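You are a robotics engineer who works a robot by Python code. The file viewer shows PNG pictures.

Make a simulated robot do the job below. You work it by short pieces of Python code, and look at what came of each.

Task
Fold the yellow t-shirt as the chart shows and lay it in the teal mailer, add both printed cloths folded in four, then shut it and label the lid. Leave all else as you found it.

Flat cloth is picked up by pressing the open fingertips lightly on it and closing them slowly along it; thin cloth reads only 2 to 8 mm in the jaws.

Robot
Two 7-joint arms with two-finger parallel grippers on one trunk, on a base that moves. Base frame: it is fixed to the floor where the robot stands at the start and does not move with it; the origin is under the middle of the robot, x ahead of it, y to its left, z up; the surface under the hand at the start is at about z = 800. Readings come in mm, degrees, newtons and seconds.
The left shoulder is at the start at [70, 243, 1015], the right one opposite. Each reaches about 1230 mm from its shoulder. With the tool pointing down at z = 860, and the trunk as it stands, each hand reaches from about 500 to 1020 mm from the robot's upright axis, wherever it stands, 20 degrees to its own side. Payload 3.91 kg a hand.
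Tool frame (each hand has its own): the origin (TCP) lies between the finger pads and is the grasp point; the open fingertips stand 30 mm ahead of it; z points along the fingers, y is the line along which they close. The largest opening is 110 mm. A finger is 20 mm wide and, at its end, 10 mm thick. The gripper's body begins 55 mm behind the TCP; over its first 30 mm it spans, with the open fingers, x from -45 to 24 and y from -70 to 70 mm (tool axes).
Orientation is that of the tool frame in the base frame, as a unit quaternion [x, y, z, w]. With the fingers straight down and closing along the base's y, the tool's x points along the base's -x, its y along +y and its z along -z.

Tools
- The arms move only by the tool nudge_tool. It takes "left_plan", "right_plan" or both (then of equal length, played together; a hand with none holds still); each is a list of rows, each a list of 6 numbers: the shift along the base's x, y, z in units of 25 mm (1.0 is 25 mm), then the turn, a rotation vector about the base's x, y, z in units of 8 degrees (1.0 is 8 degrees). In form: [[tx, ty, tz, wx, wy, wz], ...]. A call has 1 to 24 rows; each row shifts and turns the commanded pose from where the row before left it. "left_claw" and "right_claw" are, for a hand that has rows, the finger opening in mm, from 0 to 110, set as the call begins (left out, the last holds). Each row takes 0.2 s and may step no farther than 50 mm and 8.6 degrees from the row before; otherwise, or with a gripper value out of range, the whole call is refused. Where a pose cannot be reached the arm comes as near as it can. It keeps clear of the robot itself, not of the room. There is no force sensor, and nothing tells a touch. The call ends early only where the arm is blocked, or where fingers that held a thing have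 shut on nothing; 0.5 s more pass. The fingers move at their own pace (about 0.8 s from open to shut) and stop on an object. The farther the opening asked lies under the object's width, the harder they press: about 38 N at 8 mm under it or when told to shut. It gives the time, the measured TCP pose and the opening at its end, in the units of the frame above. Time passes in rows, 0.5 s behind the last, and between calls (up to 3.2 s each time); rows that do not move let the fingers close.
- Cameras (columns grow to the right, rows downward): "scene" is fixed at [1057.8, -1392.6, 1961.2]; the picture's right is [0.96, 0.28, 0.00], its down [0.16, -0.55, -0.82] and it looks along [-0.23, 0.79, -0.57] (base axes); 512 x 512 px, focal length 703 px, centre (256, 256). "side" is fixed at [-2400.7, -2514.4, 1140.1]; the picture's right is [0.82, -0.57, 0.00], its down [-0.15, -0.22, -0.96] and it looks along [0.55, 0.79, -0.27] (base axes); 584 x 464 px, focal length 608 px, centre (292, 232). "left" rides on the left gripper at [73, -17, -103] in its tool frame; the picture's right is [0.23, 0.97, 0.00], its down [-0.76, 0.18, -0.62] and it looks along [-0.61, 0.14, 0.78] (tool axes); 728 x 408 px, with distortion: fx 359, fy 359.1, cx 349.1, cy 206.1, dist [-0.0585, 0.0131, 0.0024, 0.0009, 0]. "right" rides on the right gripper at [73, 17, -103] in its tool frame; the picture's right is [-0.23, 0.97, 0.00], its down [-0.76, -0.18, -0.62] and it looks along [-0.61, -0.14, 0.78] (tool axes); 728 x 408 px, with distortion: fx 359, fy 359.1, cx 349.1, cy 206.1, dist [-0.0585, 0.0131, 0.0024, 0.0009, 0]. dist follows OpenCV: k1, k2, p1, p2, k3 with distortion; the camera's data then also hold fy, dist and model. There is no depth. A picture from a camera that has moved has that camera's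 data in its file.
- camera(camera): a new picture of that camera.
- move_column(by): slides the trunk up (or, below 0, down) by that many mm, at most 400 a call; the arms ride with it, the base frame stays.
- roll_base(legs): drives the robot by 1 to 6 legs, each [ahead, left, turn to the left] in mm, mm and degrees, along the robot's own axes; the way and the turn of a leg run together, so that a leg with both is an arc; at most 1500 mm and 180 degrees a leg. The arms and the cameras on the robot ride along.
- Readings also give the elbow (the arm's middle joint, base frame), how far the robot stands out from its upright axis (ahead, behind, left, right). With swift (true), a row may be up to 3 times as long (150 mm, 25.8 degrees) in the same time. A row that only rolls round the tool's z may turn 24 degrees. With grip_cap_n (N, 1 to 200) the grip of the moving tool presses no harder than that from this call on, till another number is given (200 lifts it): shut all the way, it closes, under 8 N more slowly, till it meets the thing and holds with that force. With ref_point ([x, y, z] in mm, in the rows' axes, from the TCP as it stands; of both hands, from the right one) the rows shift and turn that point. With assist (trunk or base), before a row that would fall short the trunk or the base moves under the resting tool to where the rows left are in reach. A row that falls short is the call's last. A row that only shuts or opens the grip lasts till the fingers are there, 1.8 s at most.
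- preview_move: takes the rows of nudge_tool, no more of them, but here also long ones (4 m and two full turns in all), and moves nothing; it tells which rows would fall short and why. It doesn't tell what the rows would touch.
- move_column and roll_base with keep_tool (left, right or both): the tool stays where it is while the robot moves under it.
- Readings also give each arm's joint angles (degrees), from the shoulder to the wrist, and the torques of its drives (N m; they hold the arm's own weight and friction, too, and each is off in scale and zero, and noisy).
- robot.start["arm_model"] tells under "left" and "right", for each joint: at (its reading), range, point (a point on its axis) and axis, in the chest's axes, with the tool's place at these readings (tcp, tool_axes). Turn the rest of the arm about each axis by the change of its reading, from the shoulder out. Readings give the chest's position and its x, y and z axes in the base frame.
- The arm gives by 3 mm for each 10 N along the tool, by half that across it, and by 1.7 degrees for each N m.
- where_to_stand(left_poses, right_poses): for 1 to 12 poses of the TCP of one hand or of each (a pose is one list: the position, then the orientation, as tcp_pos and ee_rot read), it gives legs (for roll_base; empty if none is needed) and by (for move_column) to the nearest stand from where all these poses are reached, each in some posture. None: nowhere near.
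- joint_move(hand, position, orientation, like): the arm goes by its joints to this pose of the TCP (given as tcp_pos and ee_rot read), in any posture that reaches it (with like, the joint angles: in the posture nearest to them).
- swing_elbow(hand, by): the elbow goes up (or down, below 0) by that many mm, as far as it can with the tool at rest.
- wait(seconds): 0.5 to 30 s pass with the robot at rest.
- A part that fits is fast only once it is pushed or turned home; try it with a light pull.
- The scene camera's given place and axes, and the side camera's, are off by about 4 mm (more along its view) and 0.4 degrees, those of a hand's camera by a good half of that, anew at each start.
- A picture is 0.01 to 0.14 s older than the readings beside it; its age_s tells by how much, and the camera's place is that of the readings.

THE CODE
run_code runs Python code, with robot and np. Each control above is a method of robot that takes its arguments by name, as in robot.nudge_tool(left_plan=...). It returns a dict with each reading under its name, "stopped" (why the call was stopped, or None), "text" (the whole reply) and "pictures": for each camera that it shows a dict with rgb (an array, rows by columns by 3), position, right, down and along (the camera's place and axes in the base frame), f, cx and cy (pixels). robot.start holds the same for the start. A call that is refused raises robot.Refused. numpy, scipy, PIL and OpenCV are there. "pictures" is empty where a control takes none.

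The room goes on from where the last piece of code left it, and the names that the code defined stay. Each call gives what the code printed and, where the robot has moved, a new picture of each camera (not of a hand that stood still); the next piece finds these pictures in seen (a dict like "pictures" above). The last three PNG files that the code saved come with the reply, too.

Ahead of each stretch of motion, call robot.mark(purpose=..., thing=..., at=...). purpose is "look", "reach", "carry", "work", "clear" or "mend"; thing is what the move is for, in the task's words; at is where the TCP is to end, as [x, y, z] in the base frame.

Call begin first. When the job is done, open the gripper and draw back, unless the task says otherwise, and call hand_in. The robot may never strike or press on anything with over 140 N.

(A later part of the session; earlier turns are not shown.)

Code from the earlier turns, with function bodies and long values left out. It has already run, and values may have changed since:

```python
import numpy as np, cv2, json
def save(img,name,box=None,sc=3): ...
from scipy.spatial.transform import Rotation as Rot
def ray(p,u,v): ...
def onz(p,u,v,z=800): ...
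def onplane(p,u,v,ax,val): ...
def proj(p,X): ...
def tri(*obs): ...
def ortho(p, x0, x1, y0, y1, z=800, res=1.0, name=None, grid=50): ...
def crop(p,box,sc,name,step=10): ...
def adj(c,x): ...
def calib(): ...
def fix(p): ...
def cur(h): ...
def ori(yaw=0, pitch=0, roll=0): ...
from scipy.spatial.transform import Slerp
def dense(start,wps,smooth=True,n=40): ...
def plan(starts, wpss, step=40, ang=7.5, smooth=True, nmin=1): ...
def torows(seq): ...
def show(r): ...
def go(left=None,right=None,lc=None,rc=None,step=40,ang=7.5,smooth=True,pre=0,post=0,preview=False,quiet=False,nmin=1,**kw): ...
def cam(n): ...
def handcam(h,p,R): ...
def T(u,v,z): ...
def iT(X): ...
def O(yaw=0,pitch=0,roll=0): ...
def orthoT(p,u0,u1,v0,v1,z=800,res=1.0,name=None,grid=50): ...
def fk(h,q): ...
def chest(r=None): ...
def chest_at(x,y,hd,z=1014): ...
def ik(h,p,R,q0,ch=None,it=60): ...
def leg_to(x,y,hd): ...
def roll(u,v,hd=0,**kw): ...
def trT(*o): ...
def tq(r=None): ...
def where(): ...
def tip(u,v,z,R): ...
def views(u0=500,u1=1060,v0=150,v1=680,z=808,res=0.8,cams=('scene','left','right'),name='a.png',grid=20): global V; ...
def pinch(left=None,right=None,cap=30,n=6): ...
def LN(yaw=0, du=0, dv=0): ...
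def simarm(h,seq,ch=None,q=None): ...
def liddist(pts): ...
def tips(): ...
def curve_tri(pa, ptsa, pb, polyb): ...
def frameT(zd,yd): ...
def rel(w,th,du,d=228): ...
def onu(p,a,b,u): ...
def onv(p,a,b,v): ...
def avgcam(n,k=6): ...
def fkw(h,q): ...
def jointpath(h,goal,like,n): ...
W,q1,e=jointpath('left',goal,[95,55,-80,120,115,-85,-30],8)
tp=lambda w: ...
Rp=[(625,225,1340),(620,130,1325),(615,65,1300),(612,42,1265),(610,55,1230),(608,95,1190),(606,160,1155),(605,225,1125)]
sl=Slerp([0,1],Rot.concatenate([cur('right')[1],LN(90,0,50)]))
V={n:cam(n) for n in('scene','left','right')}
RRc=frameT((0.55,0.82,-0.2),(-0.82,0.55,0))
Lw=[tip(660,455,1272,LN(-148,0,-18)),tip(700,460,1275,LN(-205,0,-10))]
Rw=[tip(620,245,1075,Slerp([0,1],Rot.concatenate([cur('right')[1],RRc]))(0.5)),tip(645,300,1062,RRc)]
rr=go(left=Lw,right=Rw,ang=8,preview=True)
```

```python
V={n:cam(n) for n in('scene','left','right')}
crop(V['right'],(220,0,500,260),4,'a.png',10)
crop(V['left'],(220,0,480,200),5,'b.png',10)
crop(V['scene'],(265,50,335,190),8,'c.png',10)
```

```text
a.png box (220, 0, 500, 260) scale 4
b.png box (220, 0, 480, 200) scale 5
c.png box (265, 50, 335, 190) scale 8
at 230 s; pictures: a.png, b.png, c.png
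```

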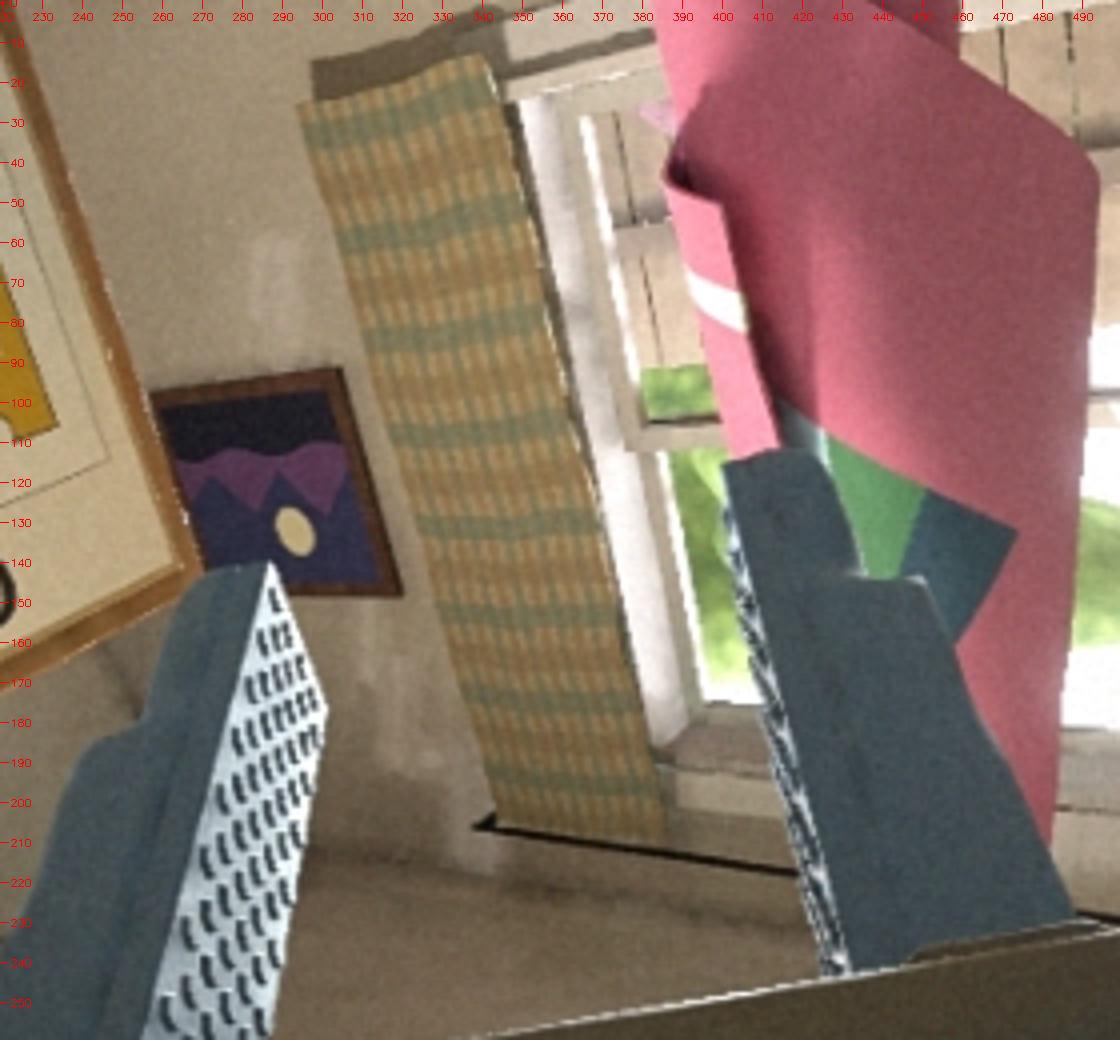

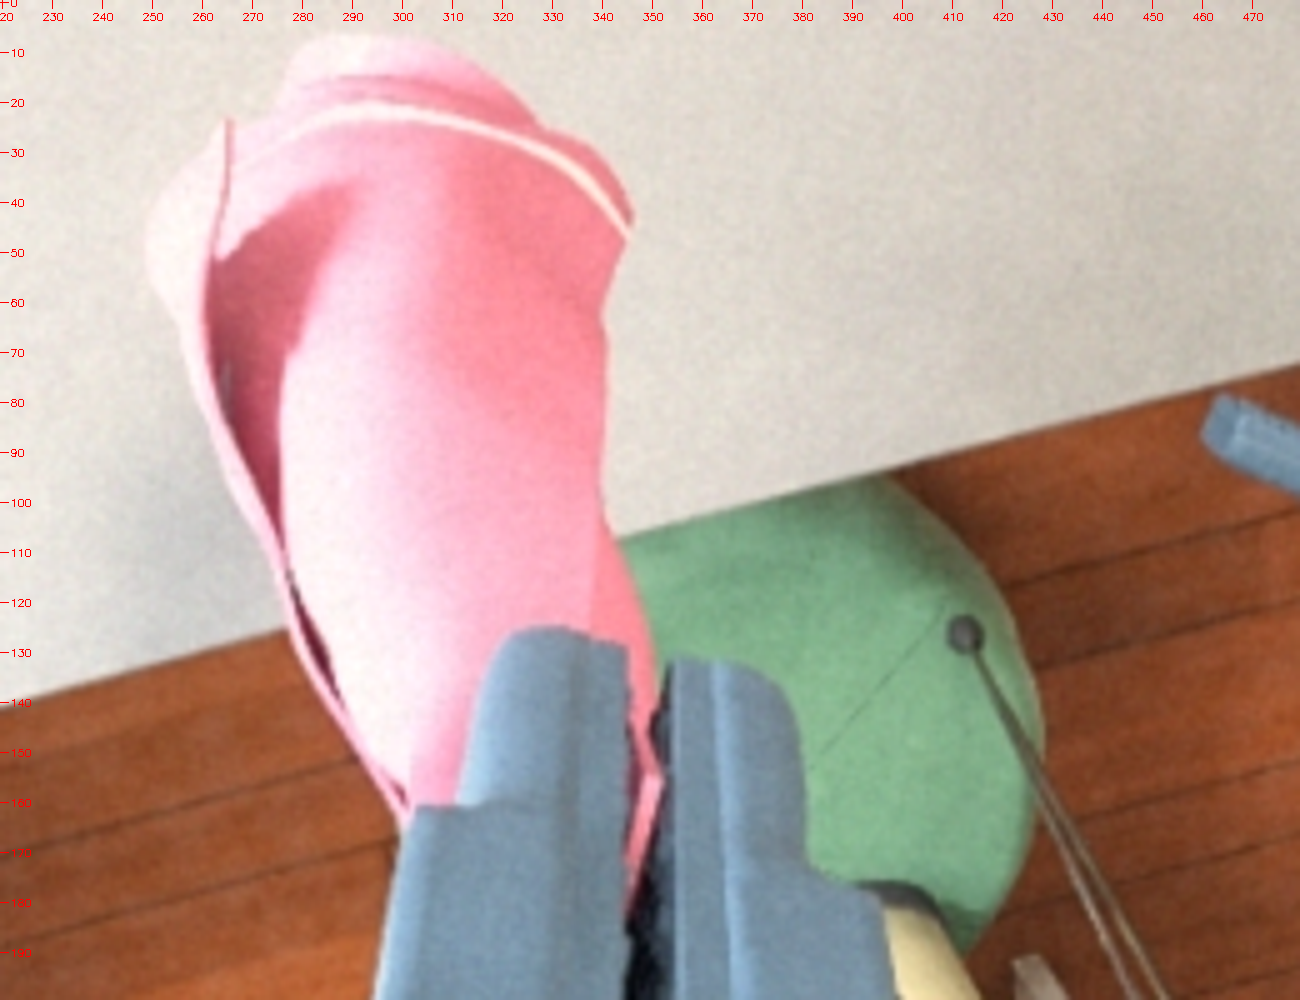

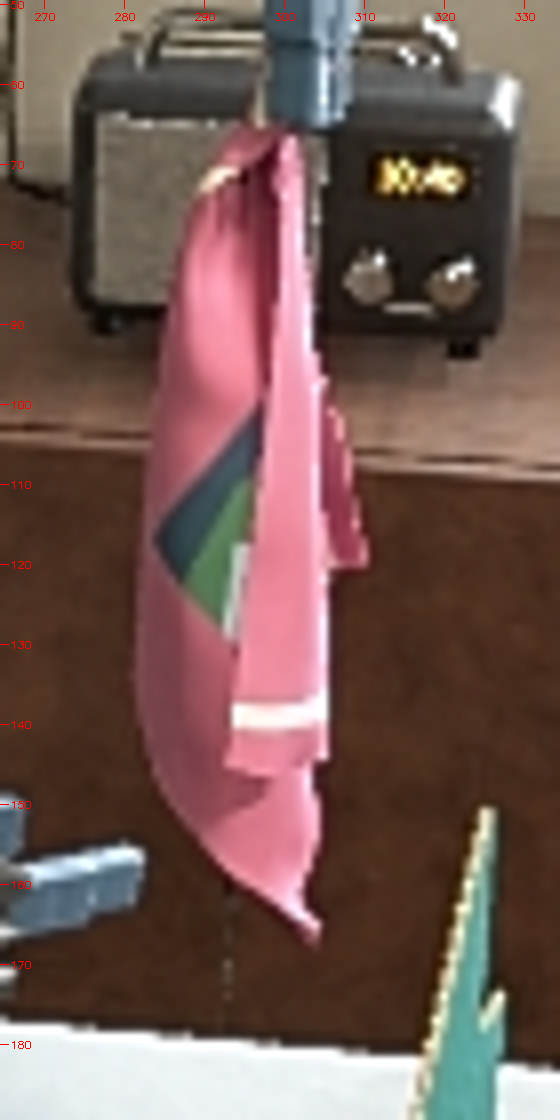

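```python
print('B',trT((V['right'],400,51),(V['scene'],292.5,145.3)))
print('B stripe',trT((V['right'],405,77.5),(V['scene'],293.5,139)))
curve_tri(V['right'],[(392,48),(386,44)],V['scene'],[(292.5,145.3),(298,146),(305.5,144.5)])
curve_tri(V['left'],[(346,44),(338,31),(328,25)],V['scene'],[(292.5,145.3),(298,146),(305.5,144.5)])
curve_tri(V['right'],[(410,97),(414,110)],V['scene'],[(293.5,139),(296,115),(298,95)])
print('D',trT((V['left'],265.5,23),(V['scene'],310.3,120.3)))
print('print corner',trT((V['right'],473.5,132.5),(V['scene'],283.7,117)))
print('print green/white',trT((V['right'],425,106),(V['scene'],292.3,128)))
print('bottom',trT((V['left'],295,7),(V['scene'],304,167)))
```

```text
B (array([ 682.2,  418.3, 1038.4]), [0.9, 0.9])
B stripe (array([ 684.1,  422.7, 1057. ]), [0.9, 0.9])
(392, 48) [ 692.7  424.9 1035.4] [0.0, 0.0]
(386, 44) [ 702.3  433.5 1032.7] [0.0, 0.0]
(346, 44) [ 682.2  425.1 1035.8] [0.1, 0.1]
(338, 31) [ 695.1  429.9 1032.8] [0.1, 0.1]
(328, 25) [ 702.6  438.1 1030.9] [0.1, 0.1]
(410, 97) [ 684.   423.7 1070.6] [0.2, 0.2]
(414, 110) [ 684.4  427.6 1081.6] [0.0, 0.0]
D (array([ 725.7,  490.9, 1091.4]), [1.5, 1.5])
print corner (array([ 649.3,  454.8, 1110.2]), [1.9, 1.9])
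print green/white (array([ 678.5,  438.7, 1083.6]), [2.6, 2.6])
bottom (array([714.7, 463.7, 946.7]), [0.1, 0.1])
at 230 s; pictures: none, as the robot has not moved
```

```python
zd=np.array([0.72,0.69,-0.15]);zd/=np.linalg.norm(zd);RRc=frameT(zd,(-0.69,0.72,0))
tgt=np.array([702.5,429.5,1047])
robot.mark(purpose='reach',thing='pink cloth',at=tip(*tgt,RRc)[0].tolist())
r=go(right=[tip(*(tgt-70*zd),RRc),tip(*(tgt-36*zd),RRc)],rc=30,step=[30,16],quiet=True);tips()
V={n:cam(n) for n in('scene','left','right')}
crop(V['right'],(260,40,460,220),5,'a.png',10)
crop(V['left'],(260,0,460,150),5,'b.png',10)
p,R=cur('right');print(proj(V['right'],[T(682,420,1038),T(*tgt)]))
```

```text
left tip [ 700.   462.1 1274.8] w 1.8 tq [49.62, -5.02, 24.33, -5.66, 0.03, 0.15, -0.42]
right tip [ 677.5  405.5 1051.6] w 30.0 tq [34.7, 9.76, 14.83, 8.43, -0.96, 0.49, 0.02]
a.png box (260, 40, 460, 220) scale 5
b.png box (260, 0, 460, 150) scale 5
[[360.7 107.2]
 [350.1 116.8]]
at 232 s; pictures: scene, right, side, a.png, b.png
```

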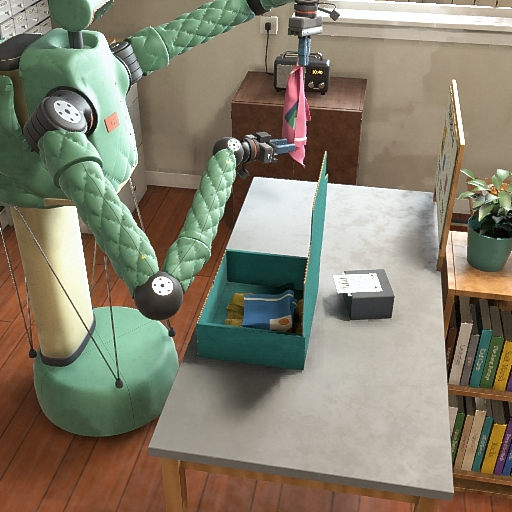

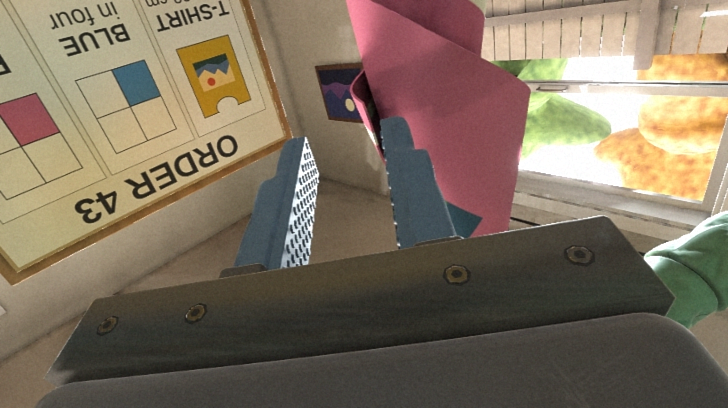

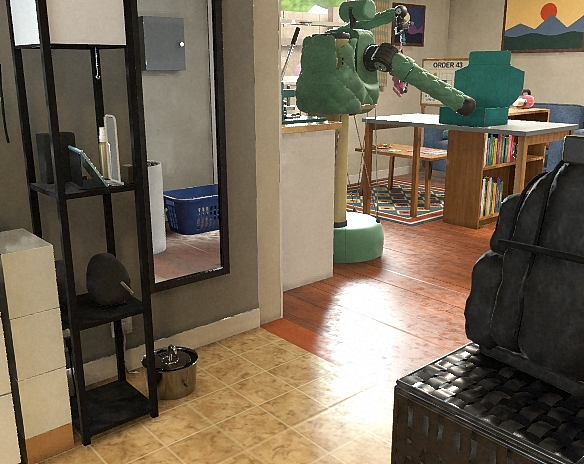

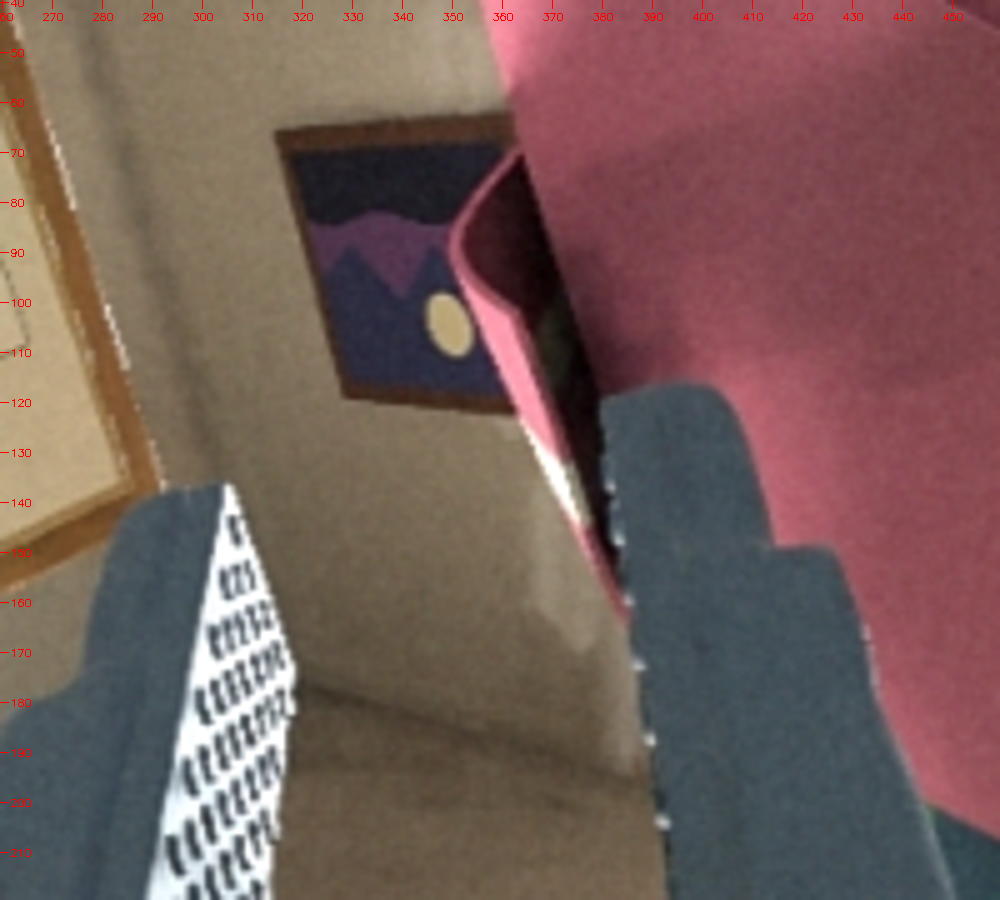

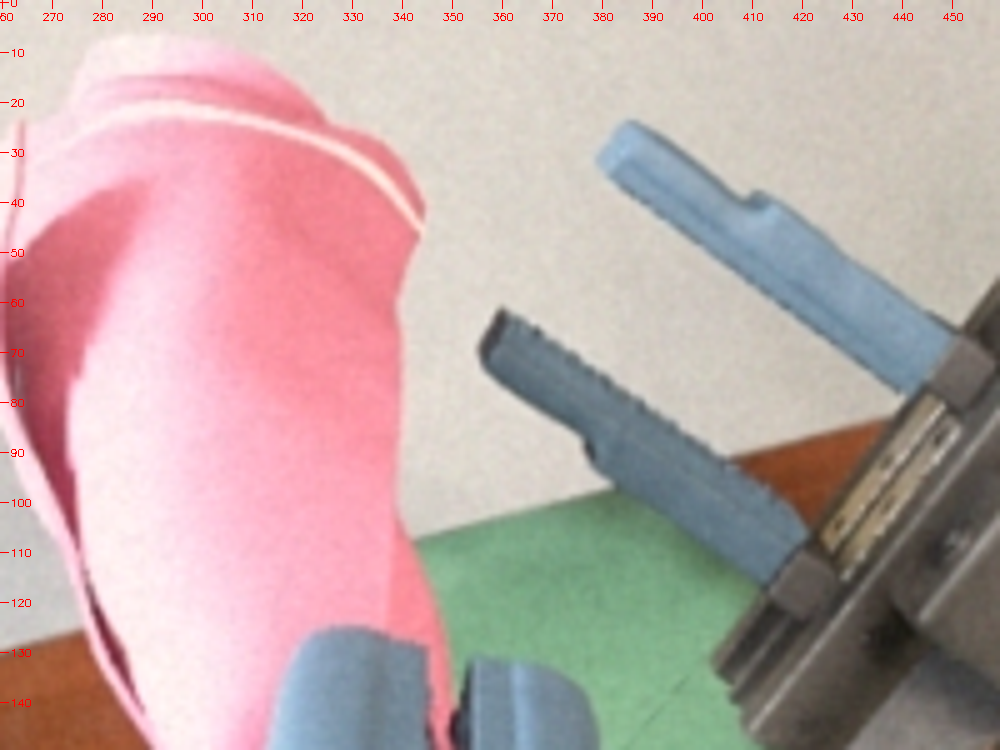

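```python
print(tips())
from PIL import Image
ps={n:cam(n) for n in ('scene','left','right')}
for n,p in ps.items():
    Image.fromarray(p['rgb']).resize((p['rgb'].shape[1]*2,p['rgb'].shape[0]*2)).save(f'/tmp/c_{n}.png')
print(tgt, RRc, zd)
```

```text
left tip [ 700.   462.1 1274.8] w 1.8 tq [49.62, -5.02, 24.33, -5.66, 0.03, 0.15, -0.42]
right tip [ 677.5  405.5 1051.6] w 30.0 tq [34.7, 9.76, 14.83, 8.43, -0.96, 0.49, 0.02]
None
[ 702.5  429.5 1047. ] Rotation.from_matrix(array([[-0.1, -0.8,  0.6],
                            [-0.1,  0.6,  0.8],
                            [-1. , -0. , -0.1]])) [ 0.7  0.7 -0.1]
at 233 s; pictures: c_scene.png, c_left.png, c_right.png
```

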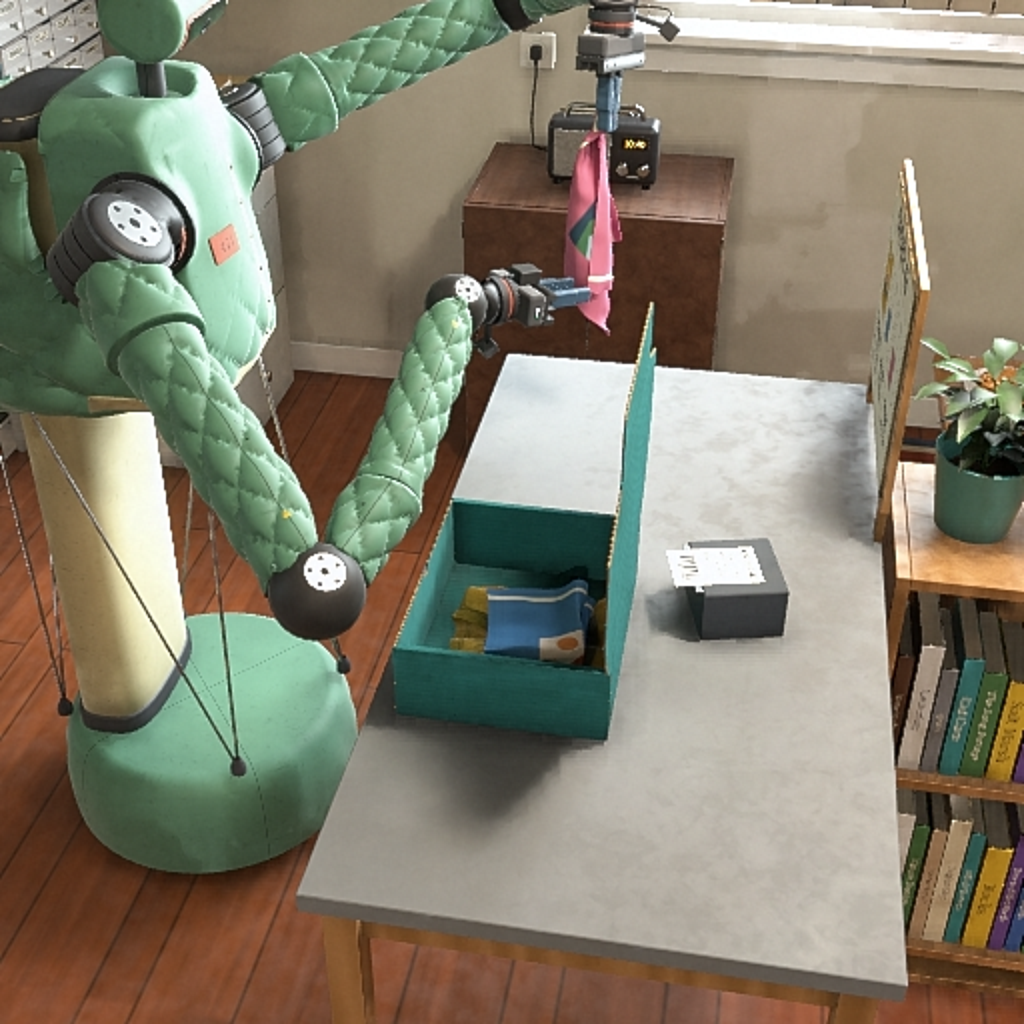

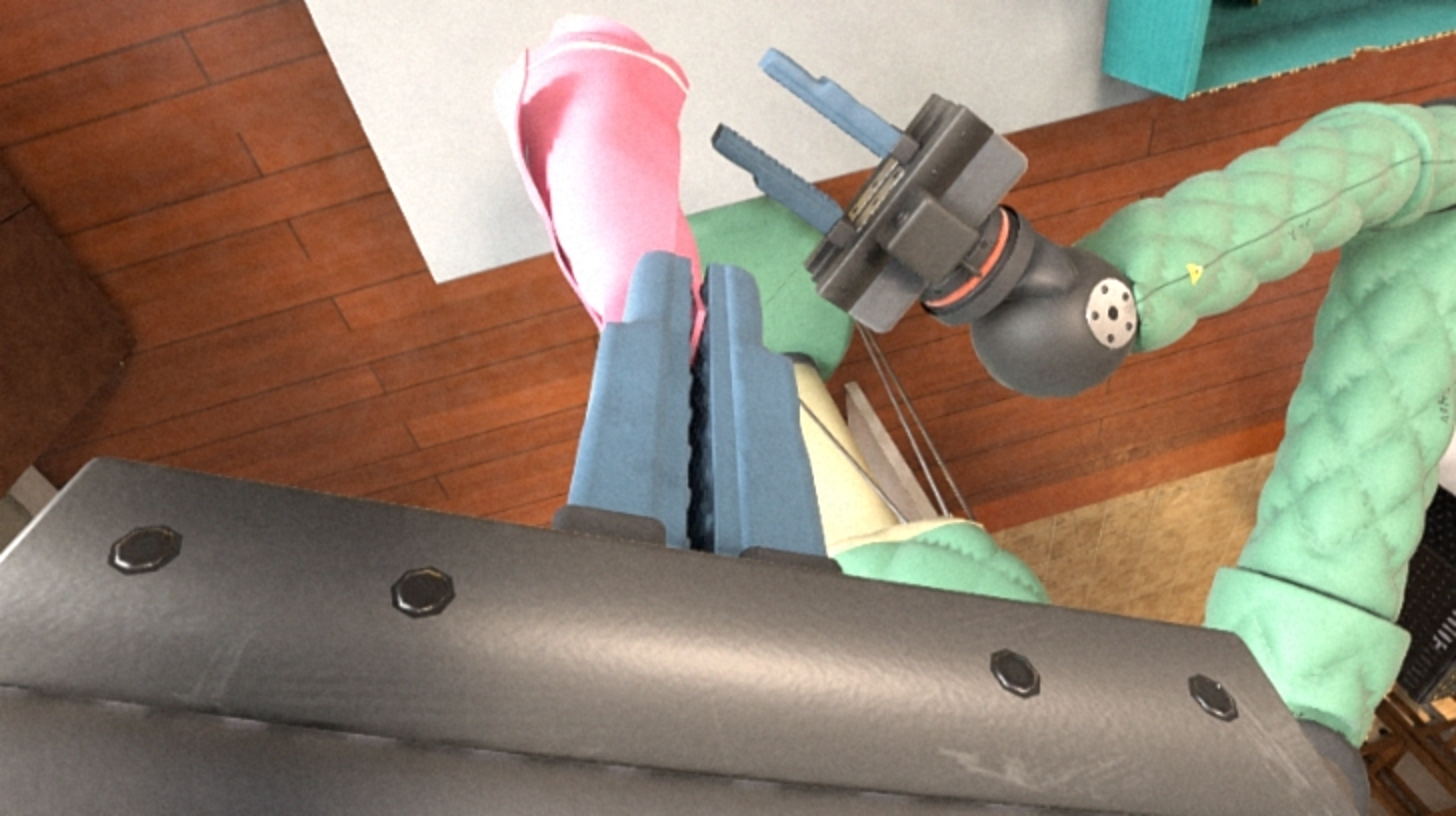

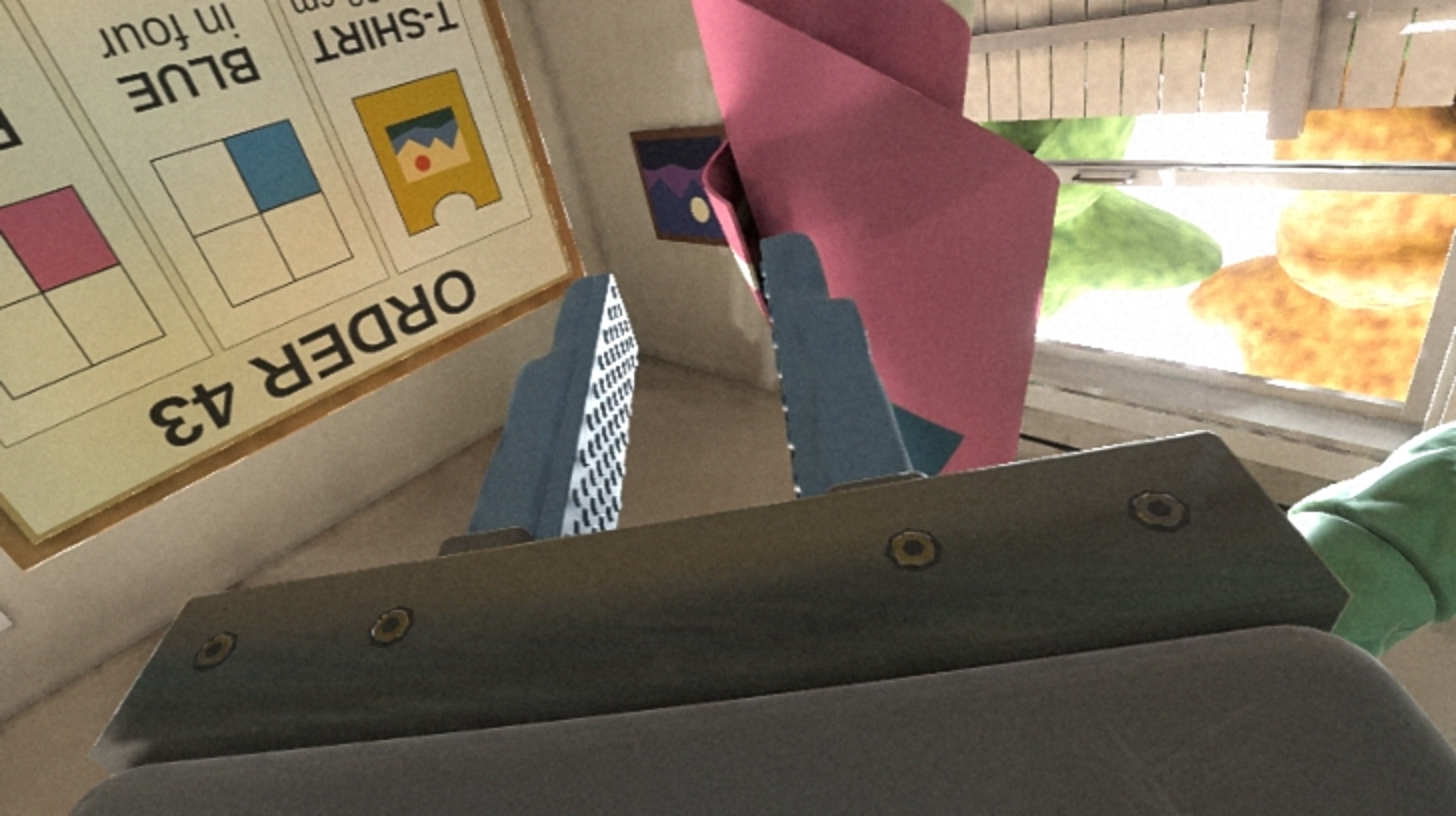

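```python
t2=np.array(tgt)+np.array([-2.0,2.2,0])
robot.mark(purpose='reach',thing='pink cloth',at=list(map(float,tip(*t2,RRc)[0])))
go(right=[tip(*t2,RRc)],step=14)
ps={n:cam(n) for n in ('left','right')}
crop(ps['left'],(220,0,460,160),4,'a.png'); crop(ps['right'],(230,30,560,280),3,'b.png')
```

```text
3 rows
left [647.9, 536.8, 1304.5] [0.983, -0.164, 0.023, 0.083] w 1.8 J [110.1, 43.3, -81.4, 107.0, 114.5, -97.2, -136.4] elb [377.0, 969.0, 1344.0]
right [633.2, 478.8, 1051.5] [-0.318, 0.688, 0.273, 0.592] w 30.0 J [52.1, 35.0, -64.2, 131.3, 8.4, -49.8, 53.8] elb [475.0, -139.0, 923.0]
t 233.7 stopped None base [-22.7, 338.6, 5.7] chest [-10.2, 340.3, 1193.8]
a.png box (220, 0, 460, 160) scale 4
b.png box (230, 30, 560, 280) scale 3
at 234 s; pictures: scene, right, side, a.png, b.png
```

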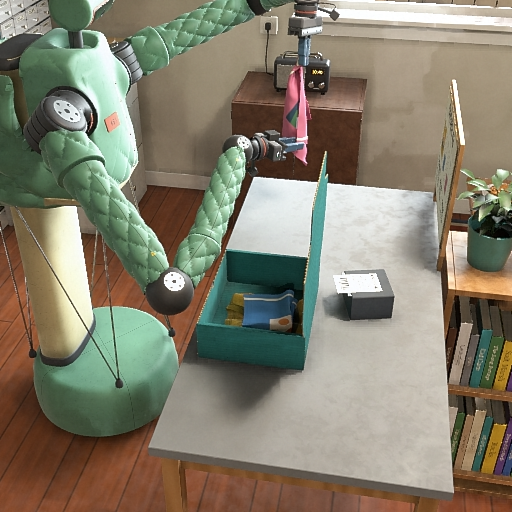

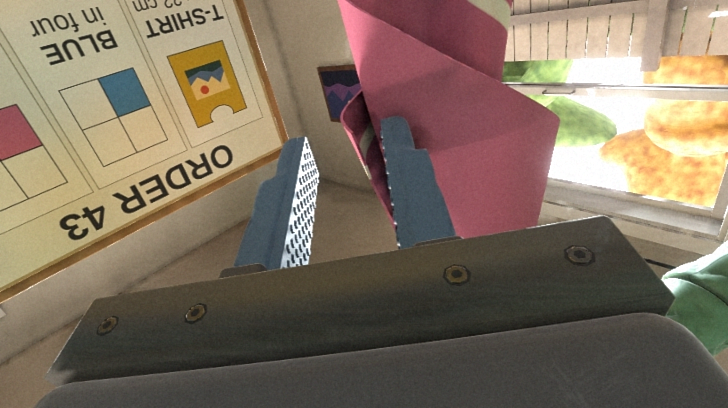

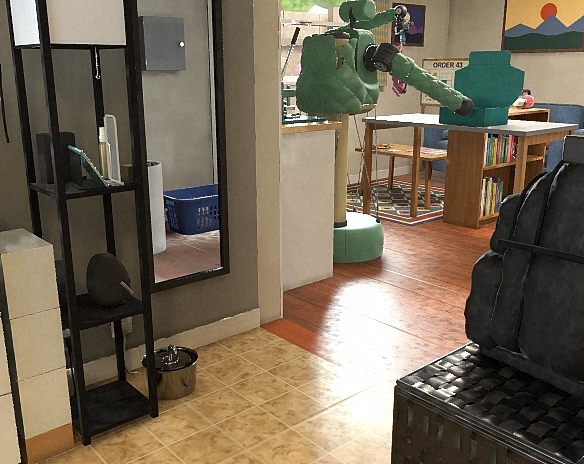

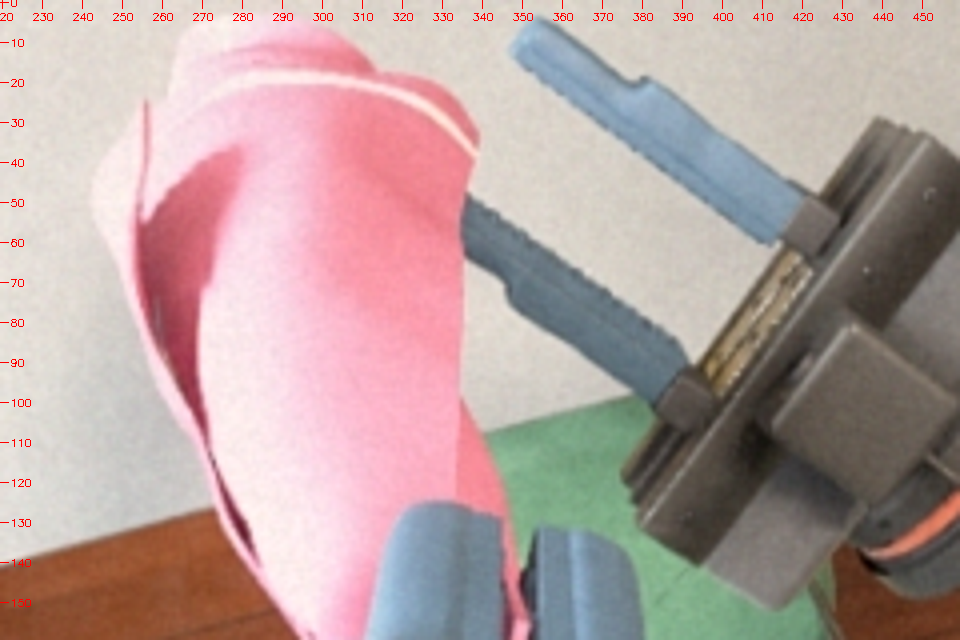

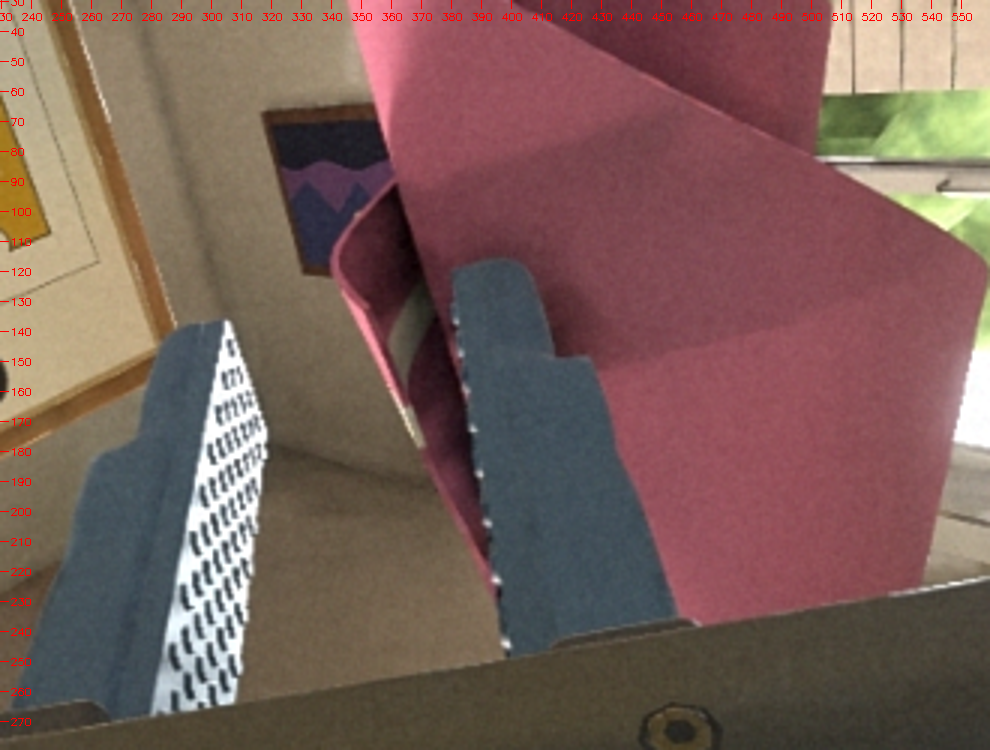

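```python
ps={n:cam(n) for n in ('left','right','scene')}
crop(ps['left'],(290,0,400,90),8,'a.png'); crop(ps['right'],(290,70,430,240),5,'b.png'); crop(ps['scene'],(260,110,330,180),10,'c.png')
P,R=cur('right'); M=R.as_matrix()
for y in (-15,15):
    for x in (-10,10):
        X=P+M@np.array([x,y,30]); print(x,y,iT(X).round(1),proj(ps['left'],X),proj(ps['right'],X))
for a,b in (((339.5,33),(351,132)),((339,39),(368,172)),((339.5,33),(341,118))):
    r=trT((ps['left'],*a),(ps['right'],*b)); print(r)
```

```text
a.png box (290, 0, 400, 90) scale 8
b.png box (290, 70, 430, 240) scale 5
c.png box (260, 110, 330, 180) scale 10
-10 -15 [ 712.   421.8 1056.9] [[347.7  14.3]] [[322.7 176.7]]
10 -15 [ 709.8  419.8 1037.1] [[346.8  13. ]] [[309.6 137.2]]
-10 15 [ 691.2  443.5 1056.9] [[329.7  43.9]] [[389.7 163.6]]
10 15 [ 689.1  441.5 1037.1] [[329.7  41.2]] [[381.7 121.9]]
(array([ 694.5,  430.1, 1037.4]), [0.5, 0.5])
(array([ 693.7,  433.6, 1056.6]), [0.7, 0.7])
(array([ 693.9,  428.3, 1030.6]), [1.9, 1.9])
at 235 s; pictures: a.png, b.png, c.png
```

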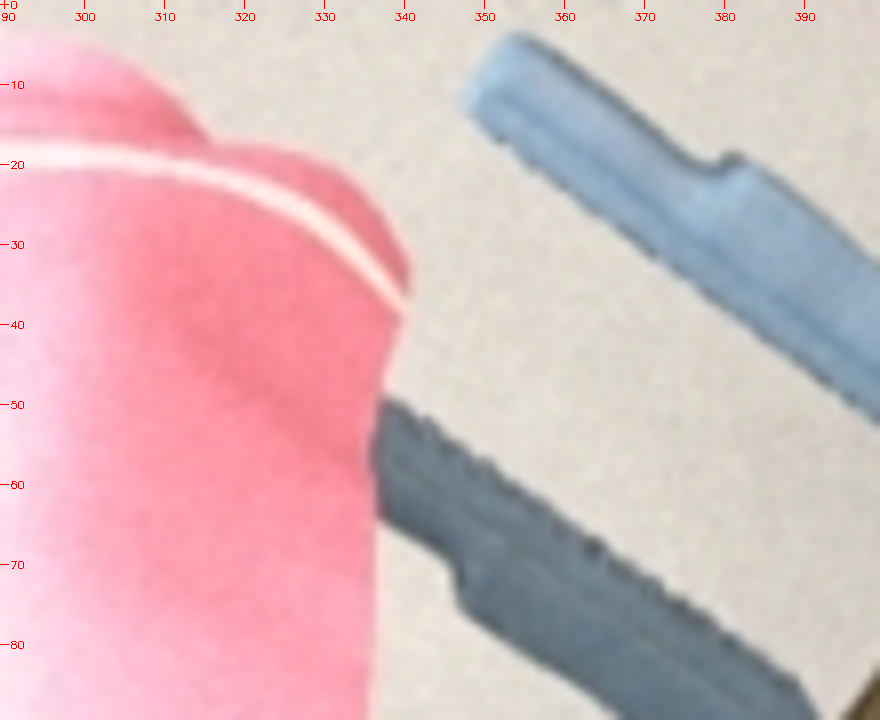

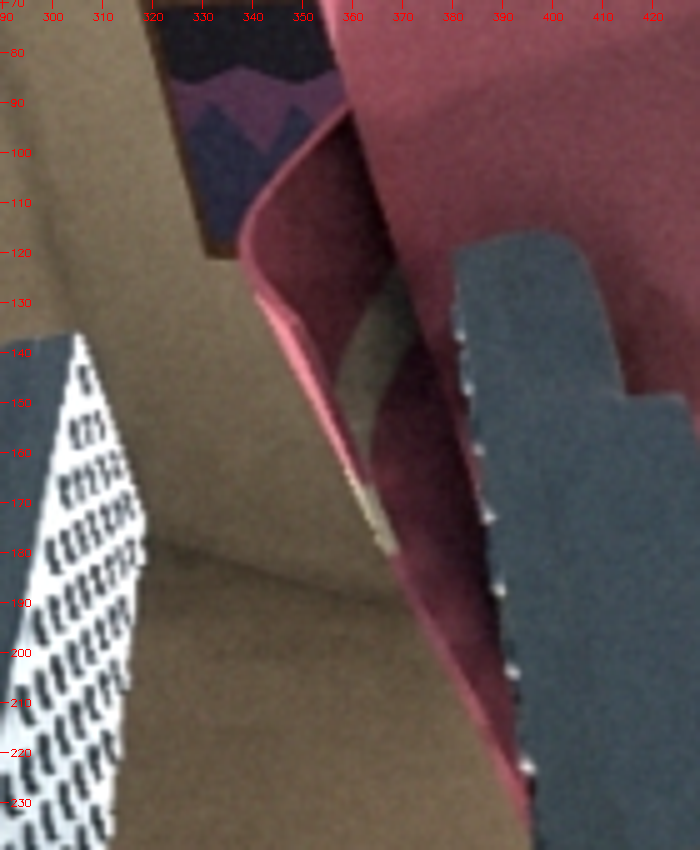

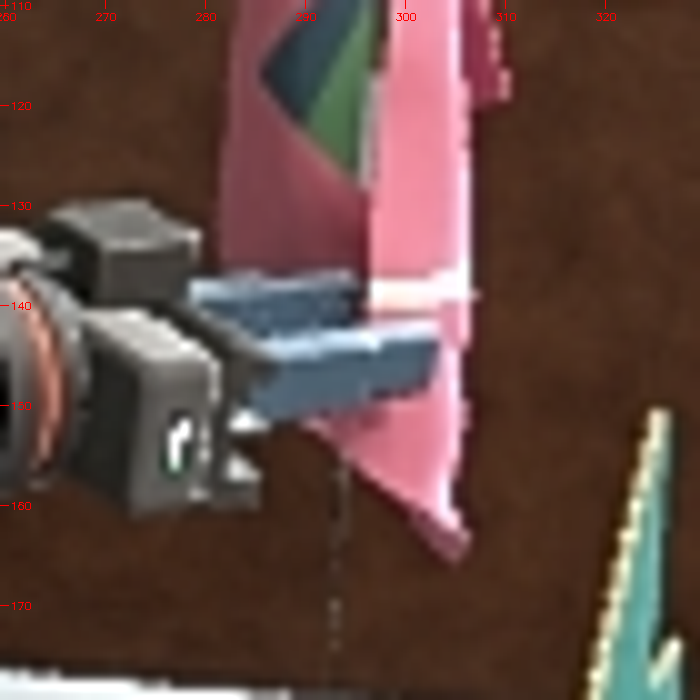

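```python
t3=np.array([713.0,429.5,1046.5])
robot.mark(purpose='reach',thing='pink cloth',at=list(map(float,tip(*t3,RRc)[0])))
go(right=[tip(708,426,1047,RRc),tip(*t3,RRc)],step=7)
ps={n:cam(n) for n in ('left','right','scene')}
crop(ps['left'],(280,0,400,90),8,'a.png'); crop(ps['right'],(290,70,430,240),5,'b.png'); crop(ps['scene'],(260,110,330,180),10,'c.png')
```

```text
3 rows
left [648.1, 537.0, 1304.4] [0.983, -0.164, 0.023, 0.083] w 1.8 J [110.1, 43.3, -81.4, 107.0, 114.5, -97.2, -136.4] elb [377.1, 970.0, 1344.0]
right [645.9, 478.0, 1051.1] [-0.318, 0.688, 0.273, 0.592] w 30.0 J [52.4, 35.2, -63.9, 130.0, 9.2, -48.6, 53.3] elb [476.0, -140.0, 926.0]
t 235.9 stopped None base [-22.7, 338.6, 5.7] chest [-10.0, 340.4, 1193.8]
a.png box (280, 0, 400, 90) scale 8
b.png box (290, 70, 430, 240) scale 5
c.png box (260, 110, 330, 180) scale 10
at 236 s; pictures: scene, right, side, a.png, b.png, c.png
```

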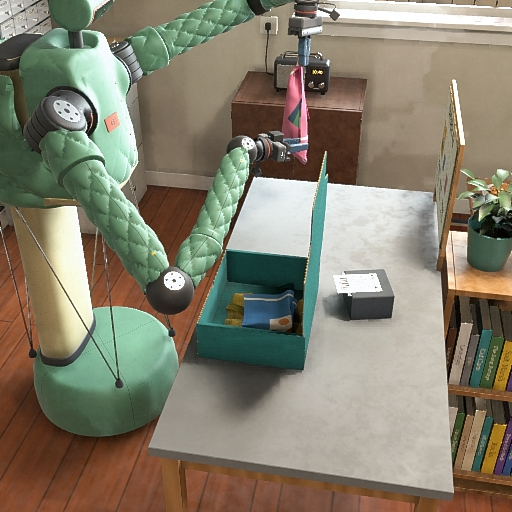

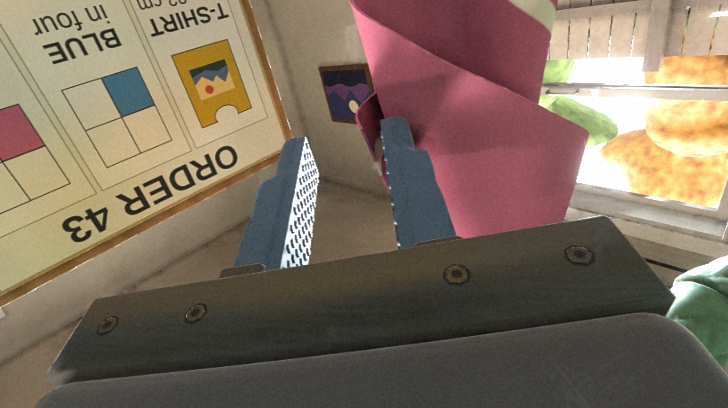

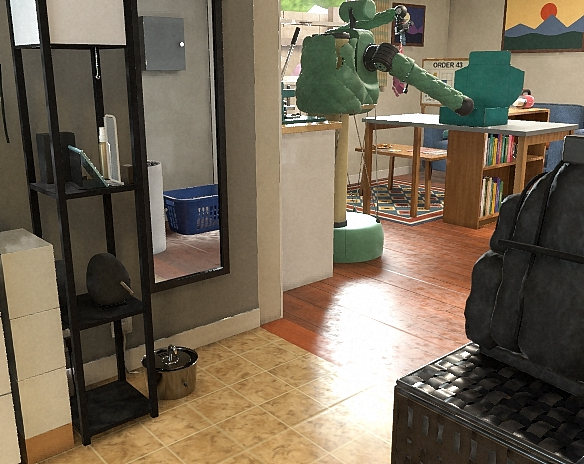

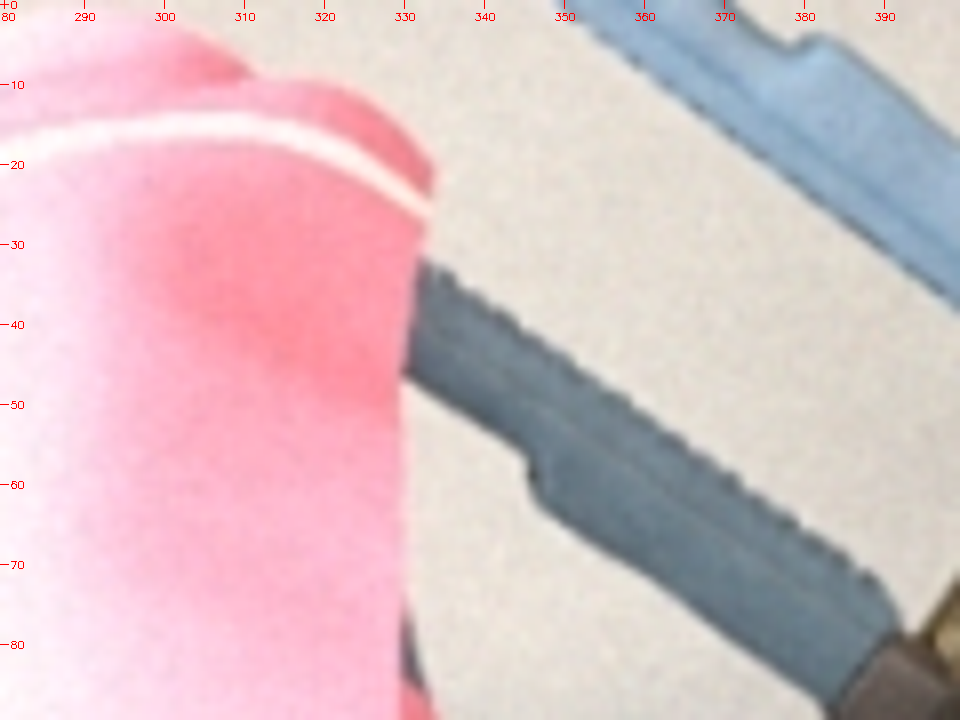

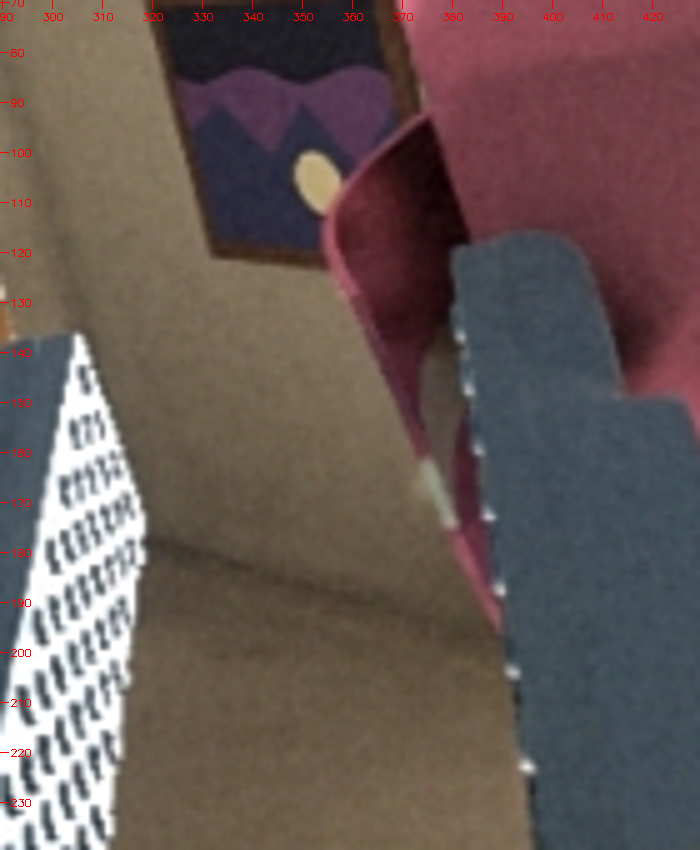

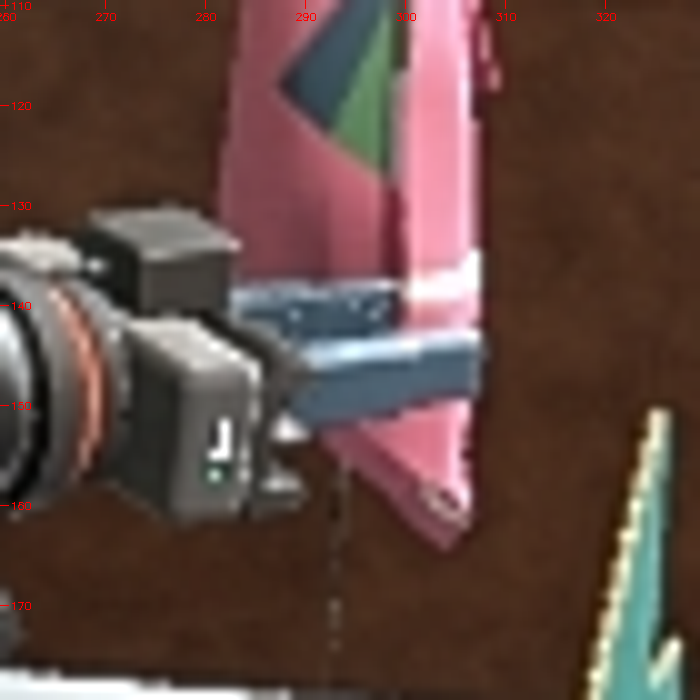

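```python
print(trT((ps['left'],333.5,21),(ps['right'],359,128)))
t4=t3+np.array([0.69,-0.72,0])*22
robot.mark(purpose='reach',thing='pink cloth',at=list(map(float,tip(*t4,RRc)[0])))
go(right=[tip(*t4,RRc)],step=11)
ps={n:cam(n) for n in ('left','right','scene')}
crop(ps['left'],(270,0,400,90),7,'a.png'); crop(ps['right'],(290,70,470,240),5,'b.png'); crop(ps['scene'],(260,110,330,180),10,'c.png')
```

```text
(array([ 706.8,  433. , 1037.3]), [1.1, 1.1])
2 rows
left [648.0, 536.4, 1304.5] [0.983, -0.164, 0.023, 0.083] w 1.8 J [110.1, 43.3, -81.4, 107.0, 114.5, -97.2, -136.4] elb [377.1, 970.0, 1344.0]
right [662.9, 463.1, 1050.8] [-0.318, 0.688, 0.274, 0.592] w 30.0 J [52.8, 37.0, -63.4, 128.9, 10.9, -45.9, 52.8] elb [472.0, -155.0, 935.0]
t 236.7 stopped None base [-22.7, 338.6, 5.7] chest [-10.1, 339.8, 1193.8]
a.png box (270, 0, 400, 90) scale 7
b.png box (290, 70, 470, 240) scale 5
c.png box (260, 110, 330, 180) scale 10
at 237 s; pictures: scene, right, side, a.png, b.png, c.png
```

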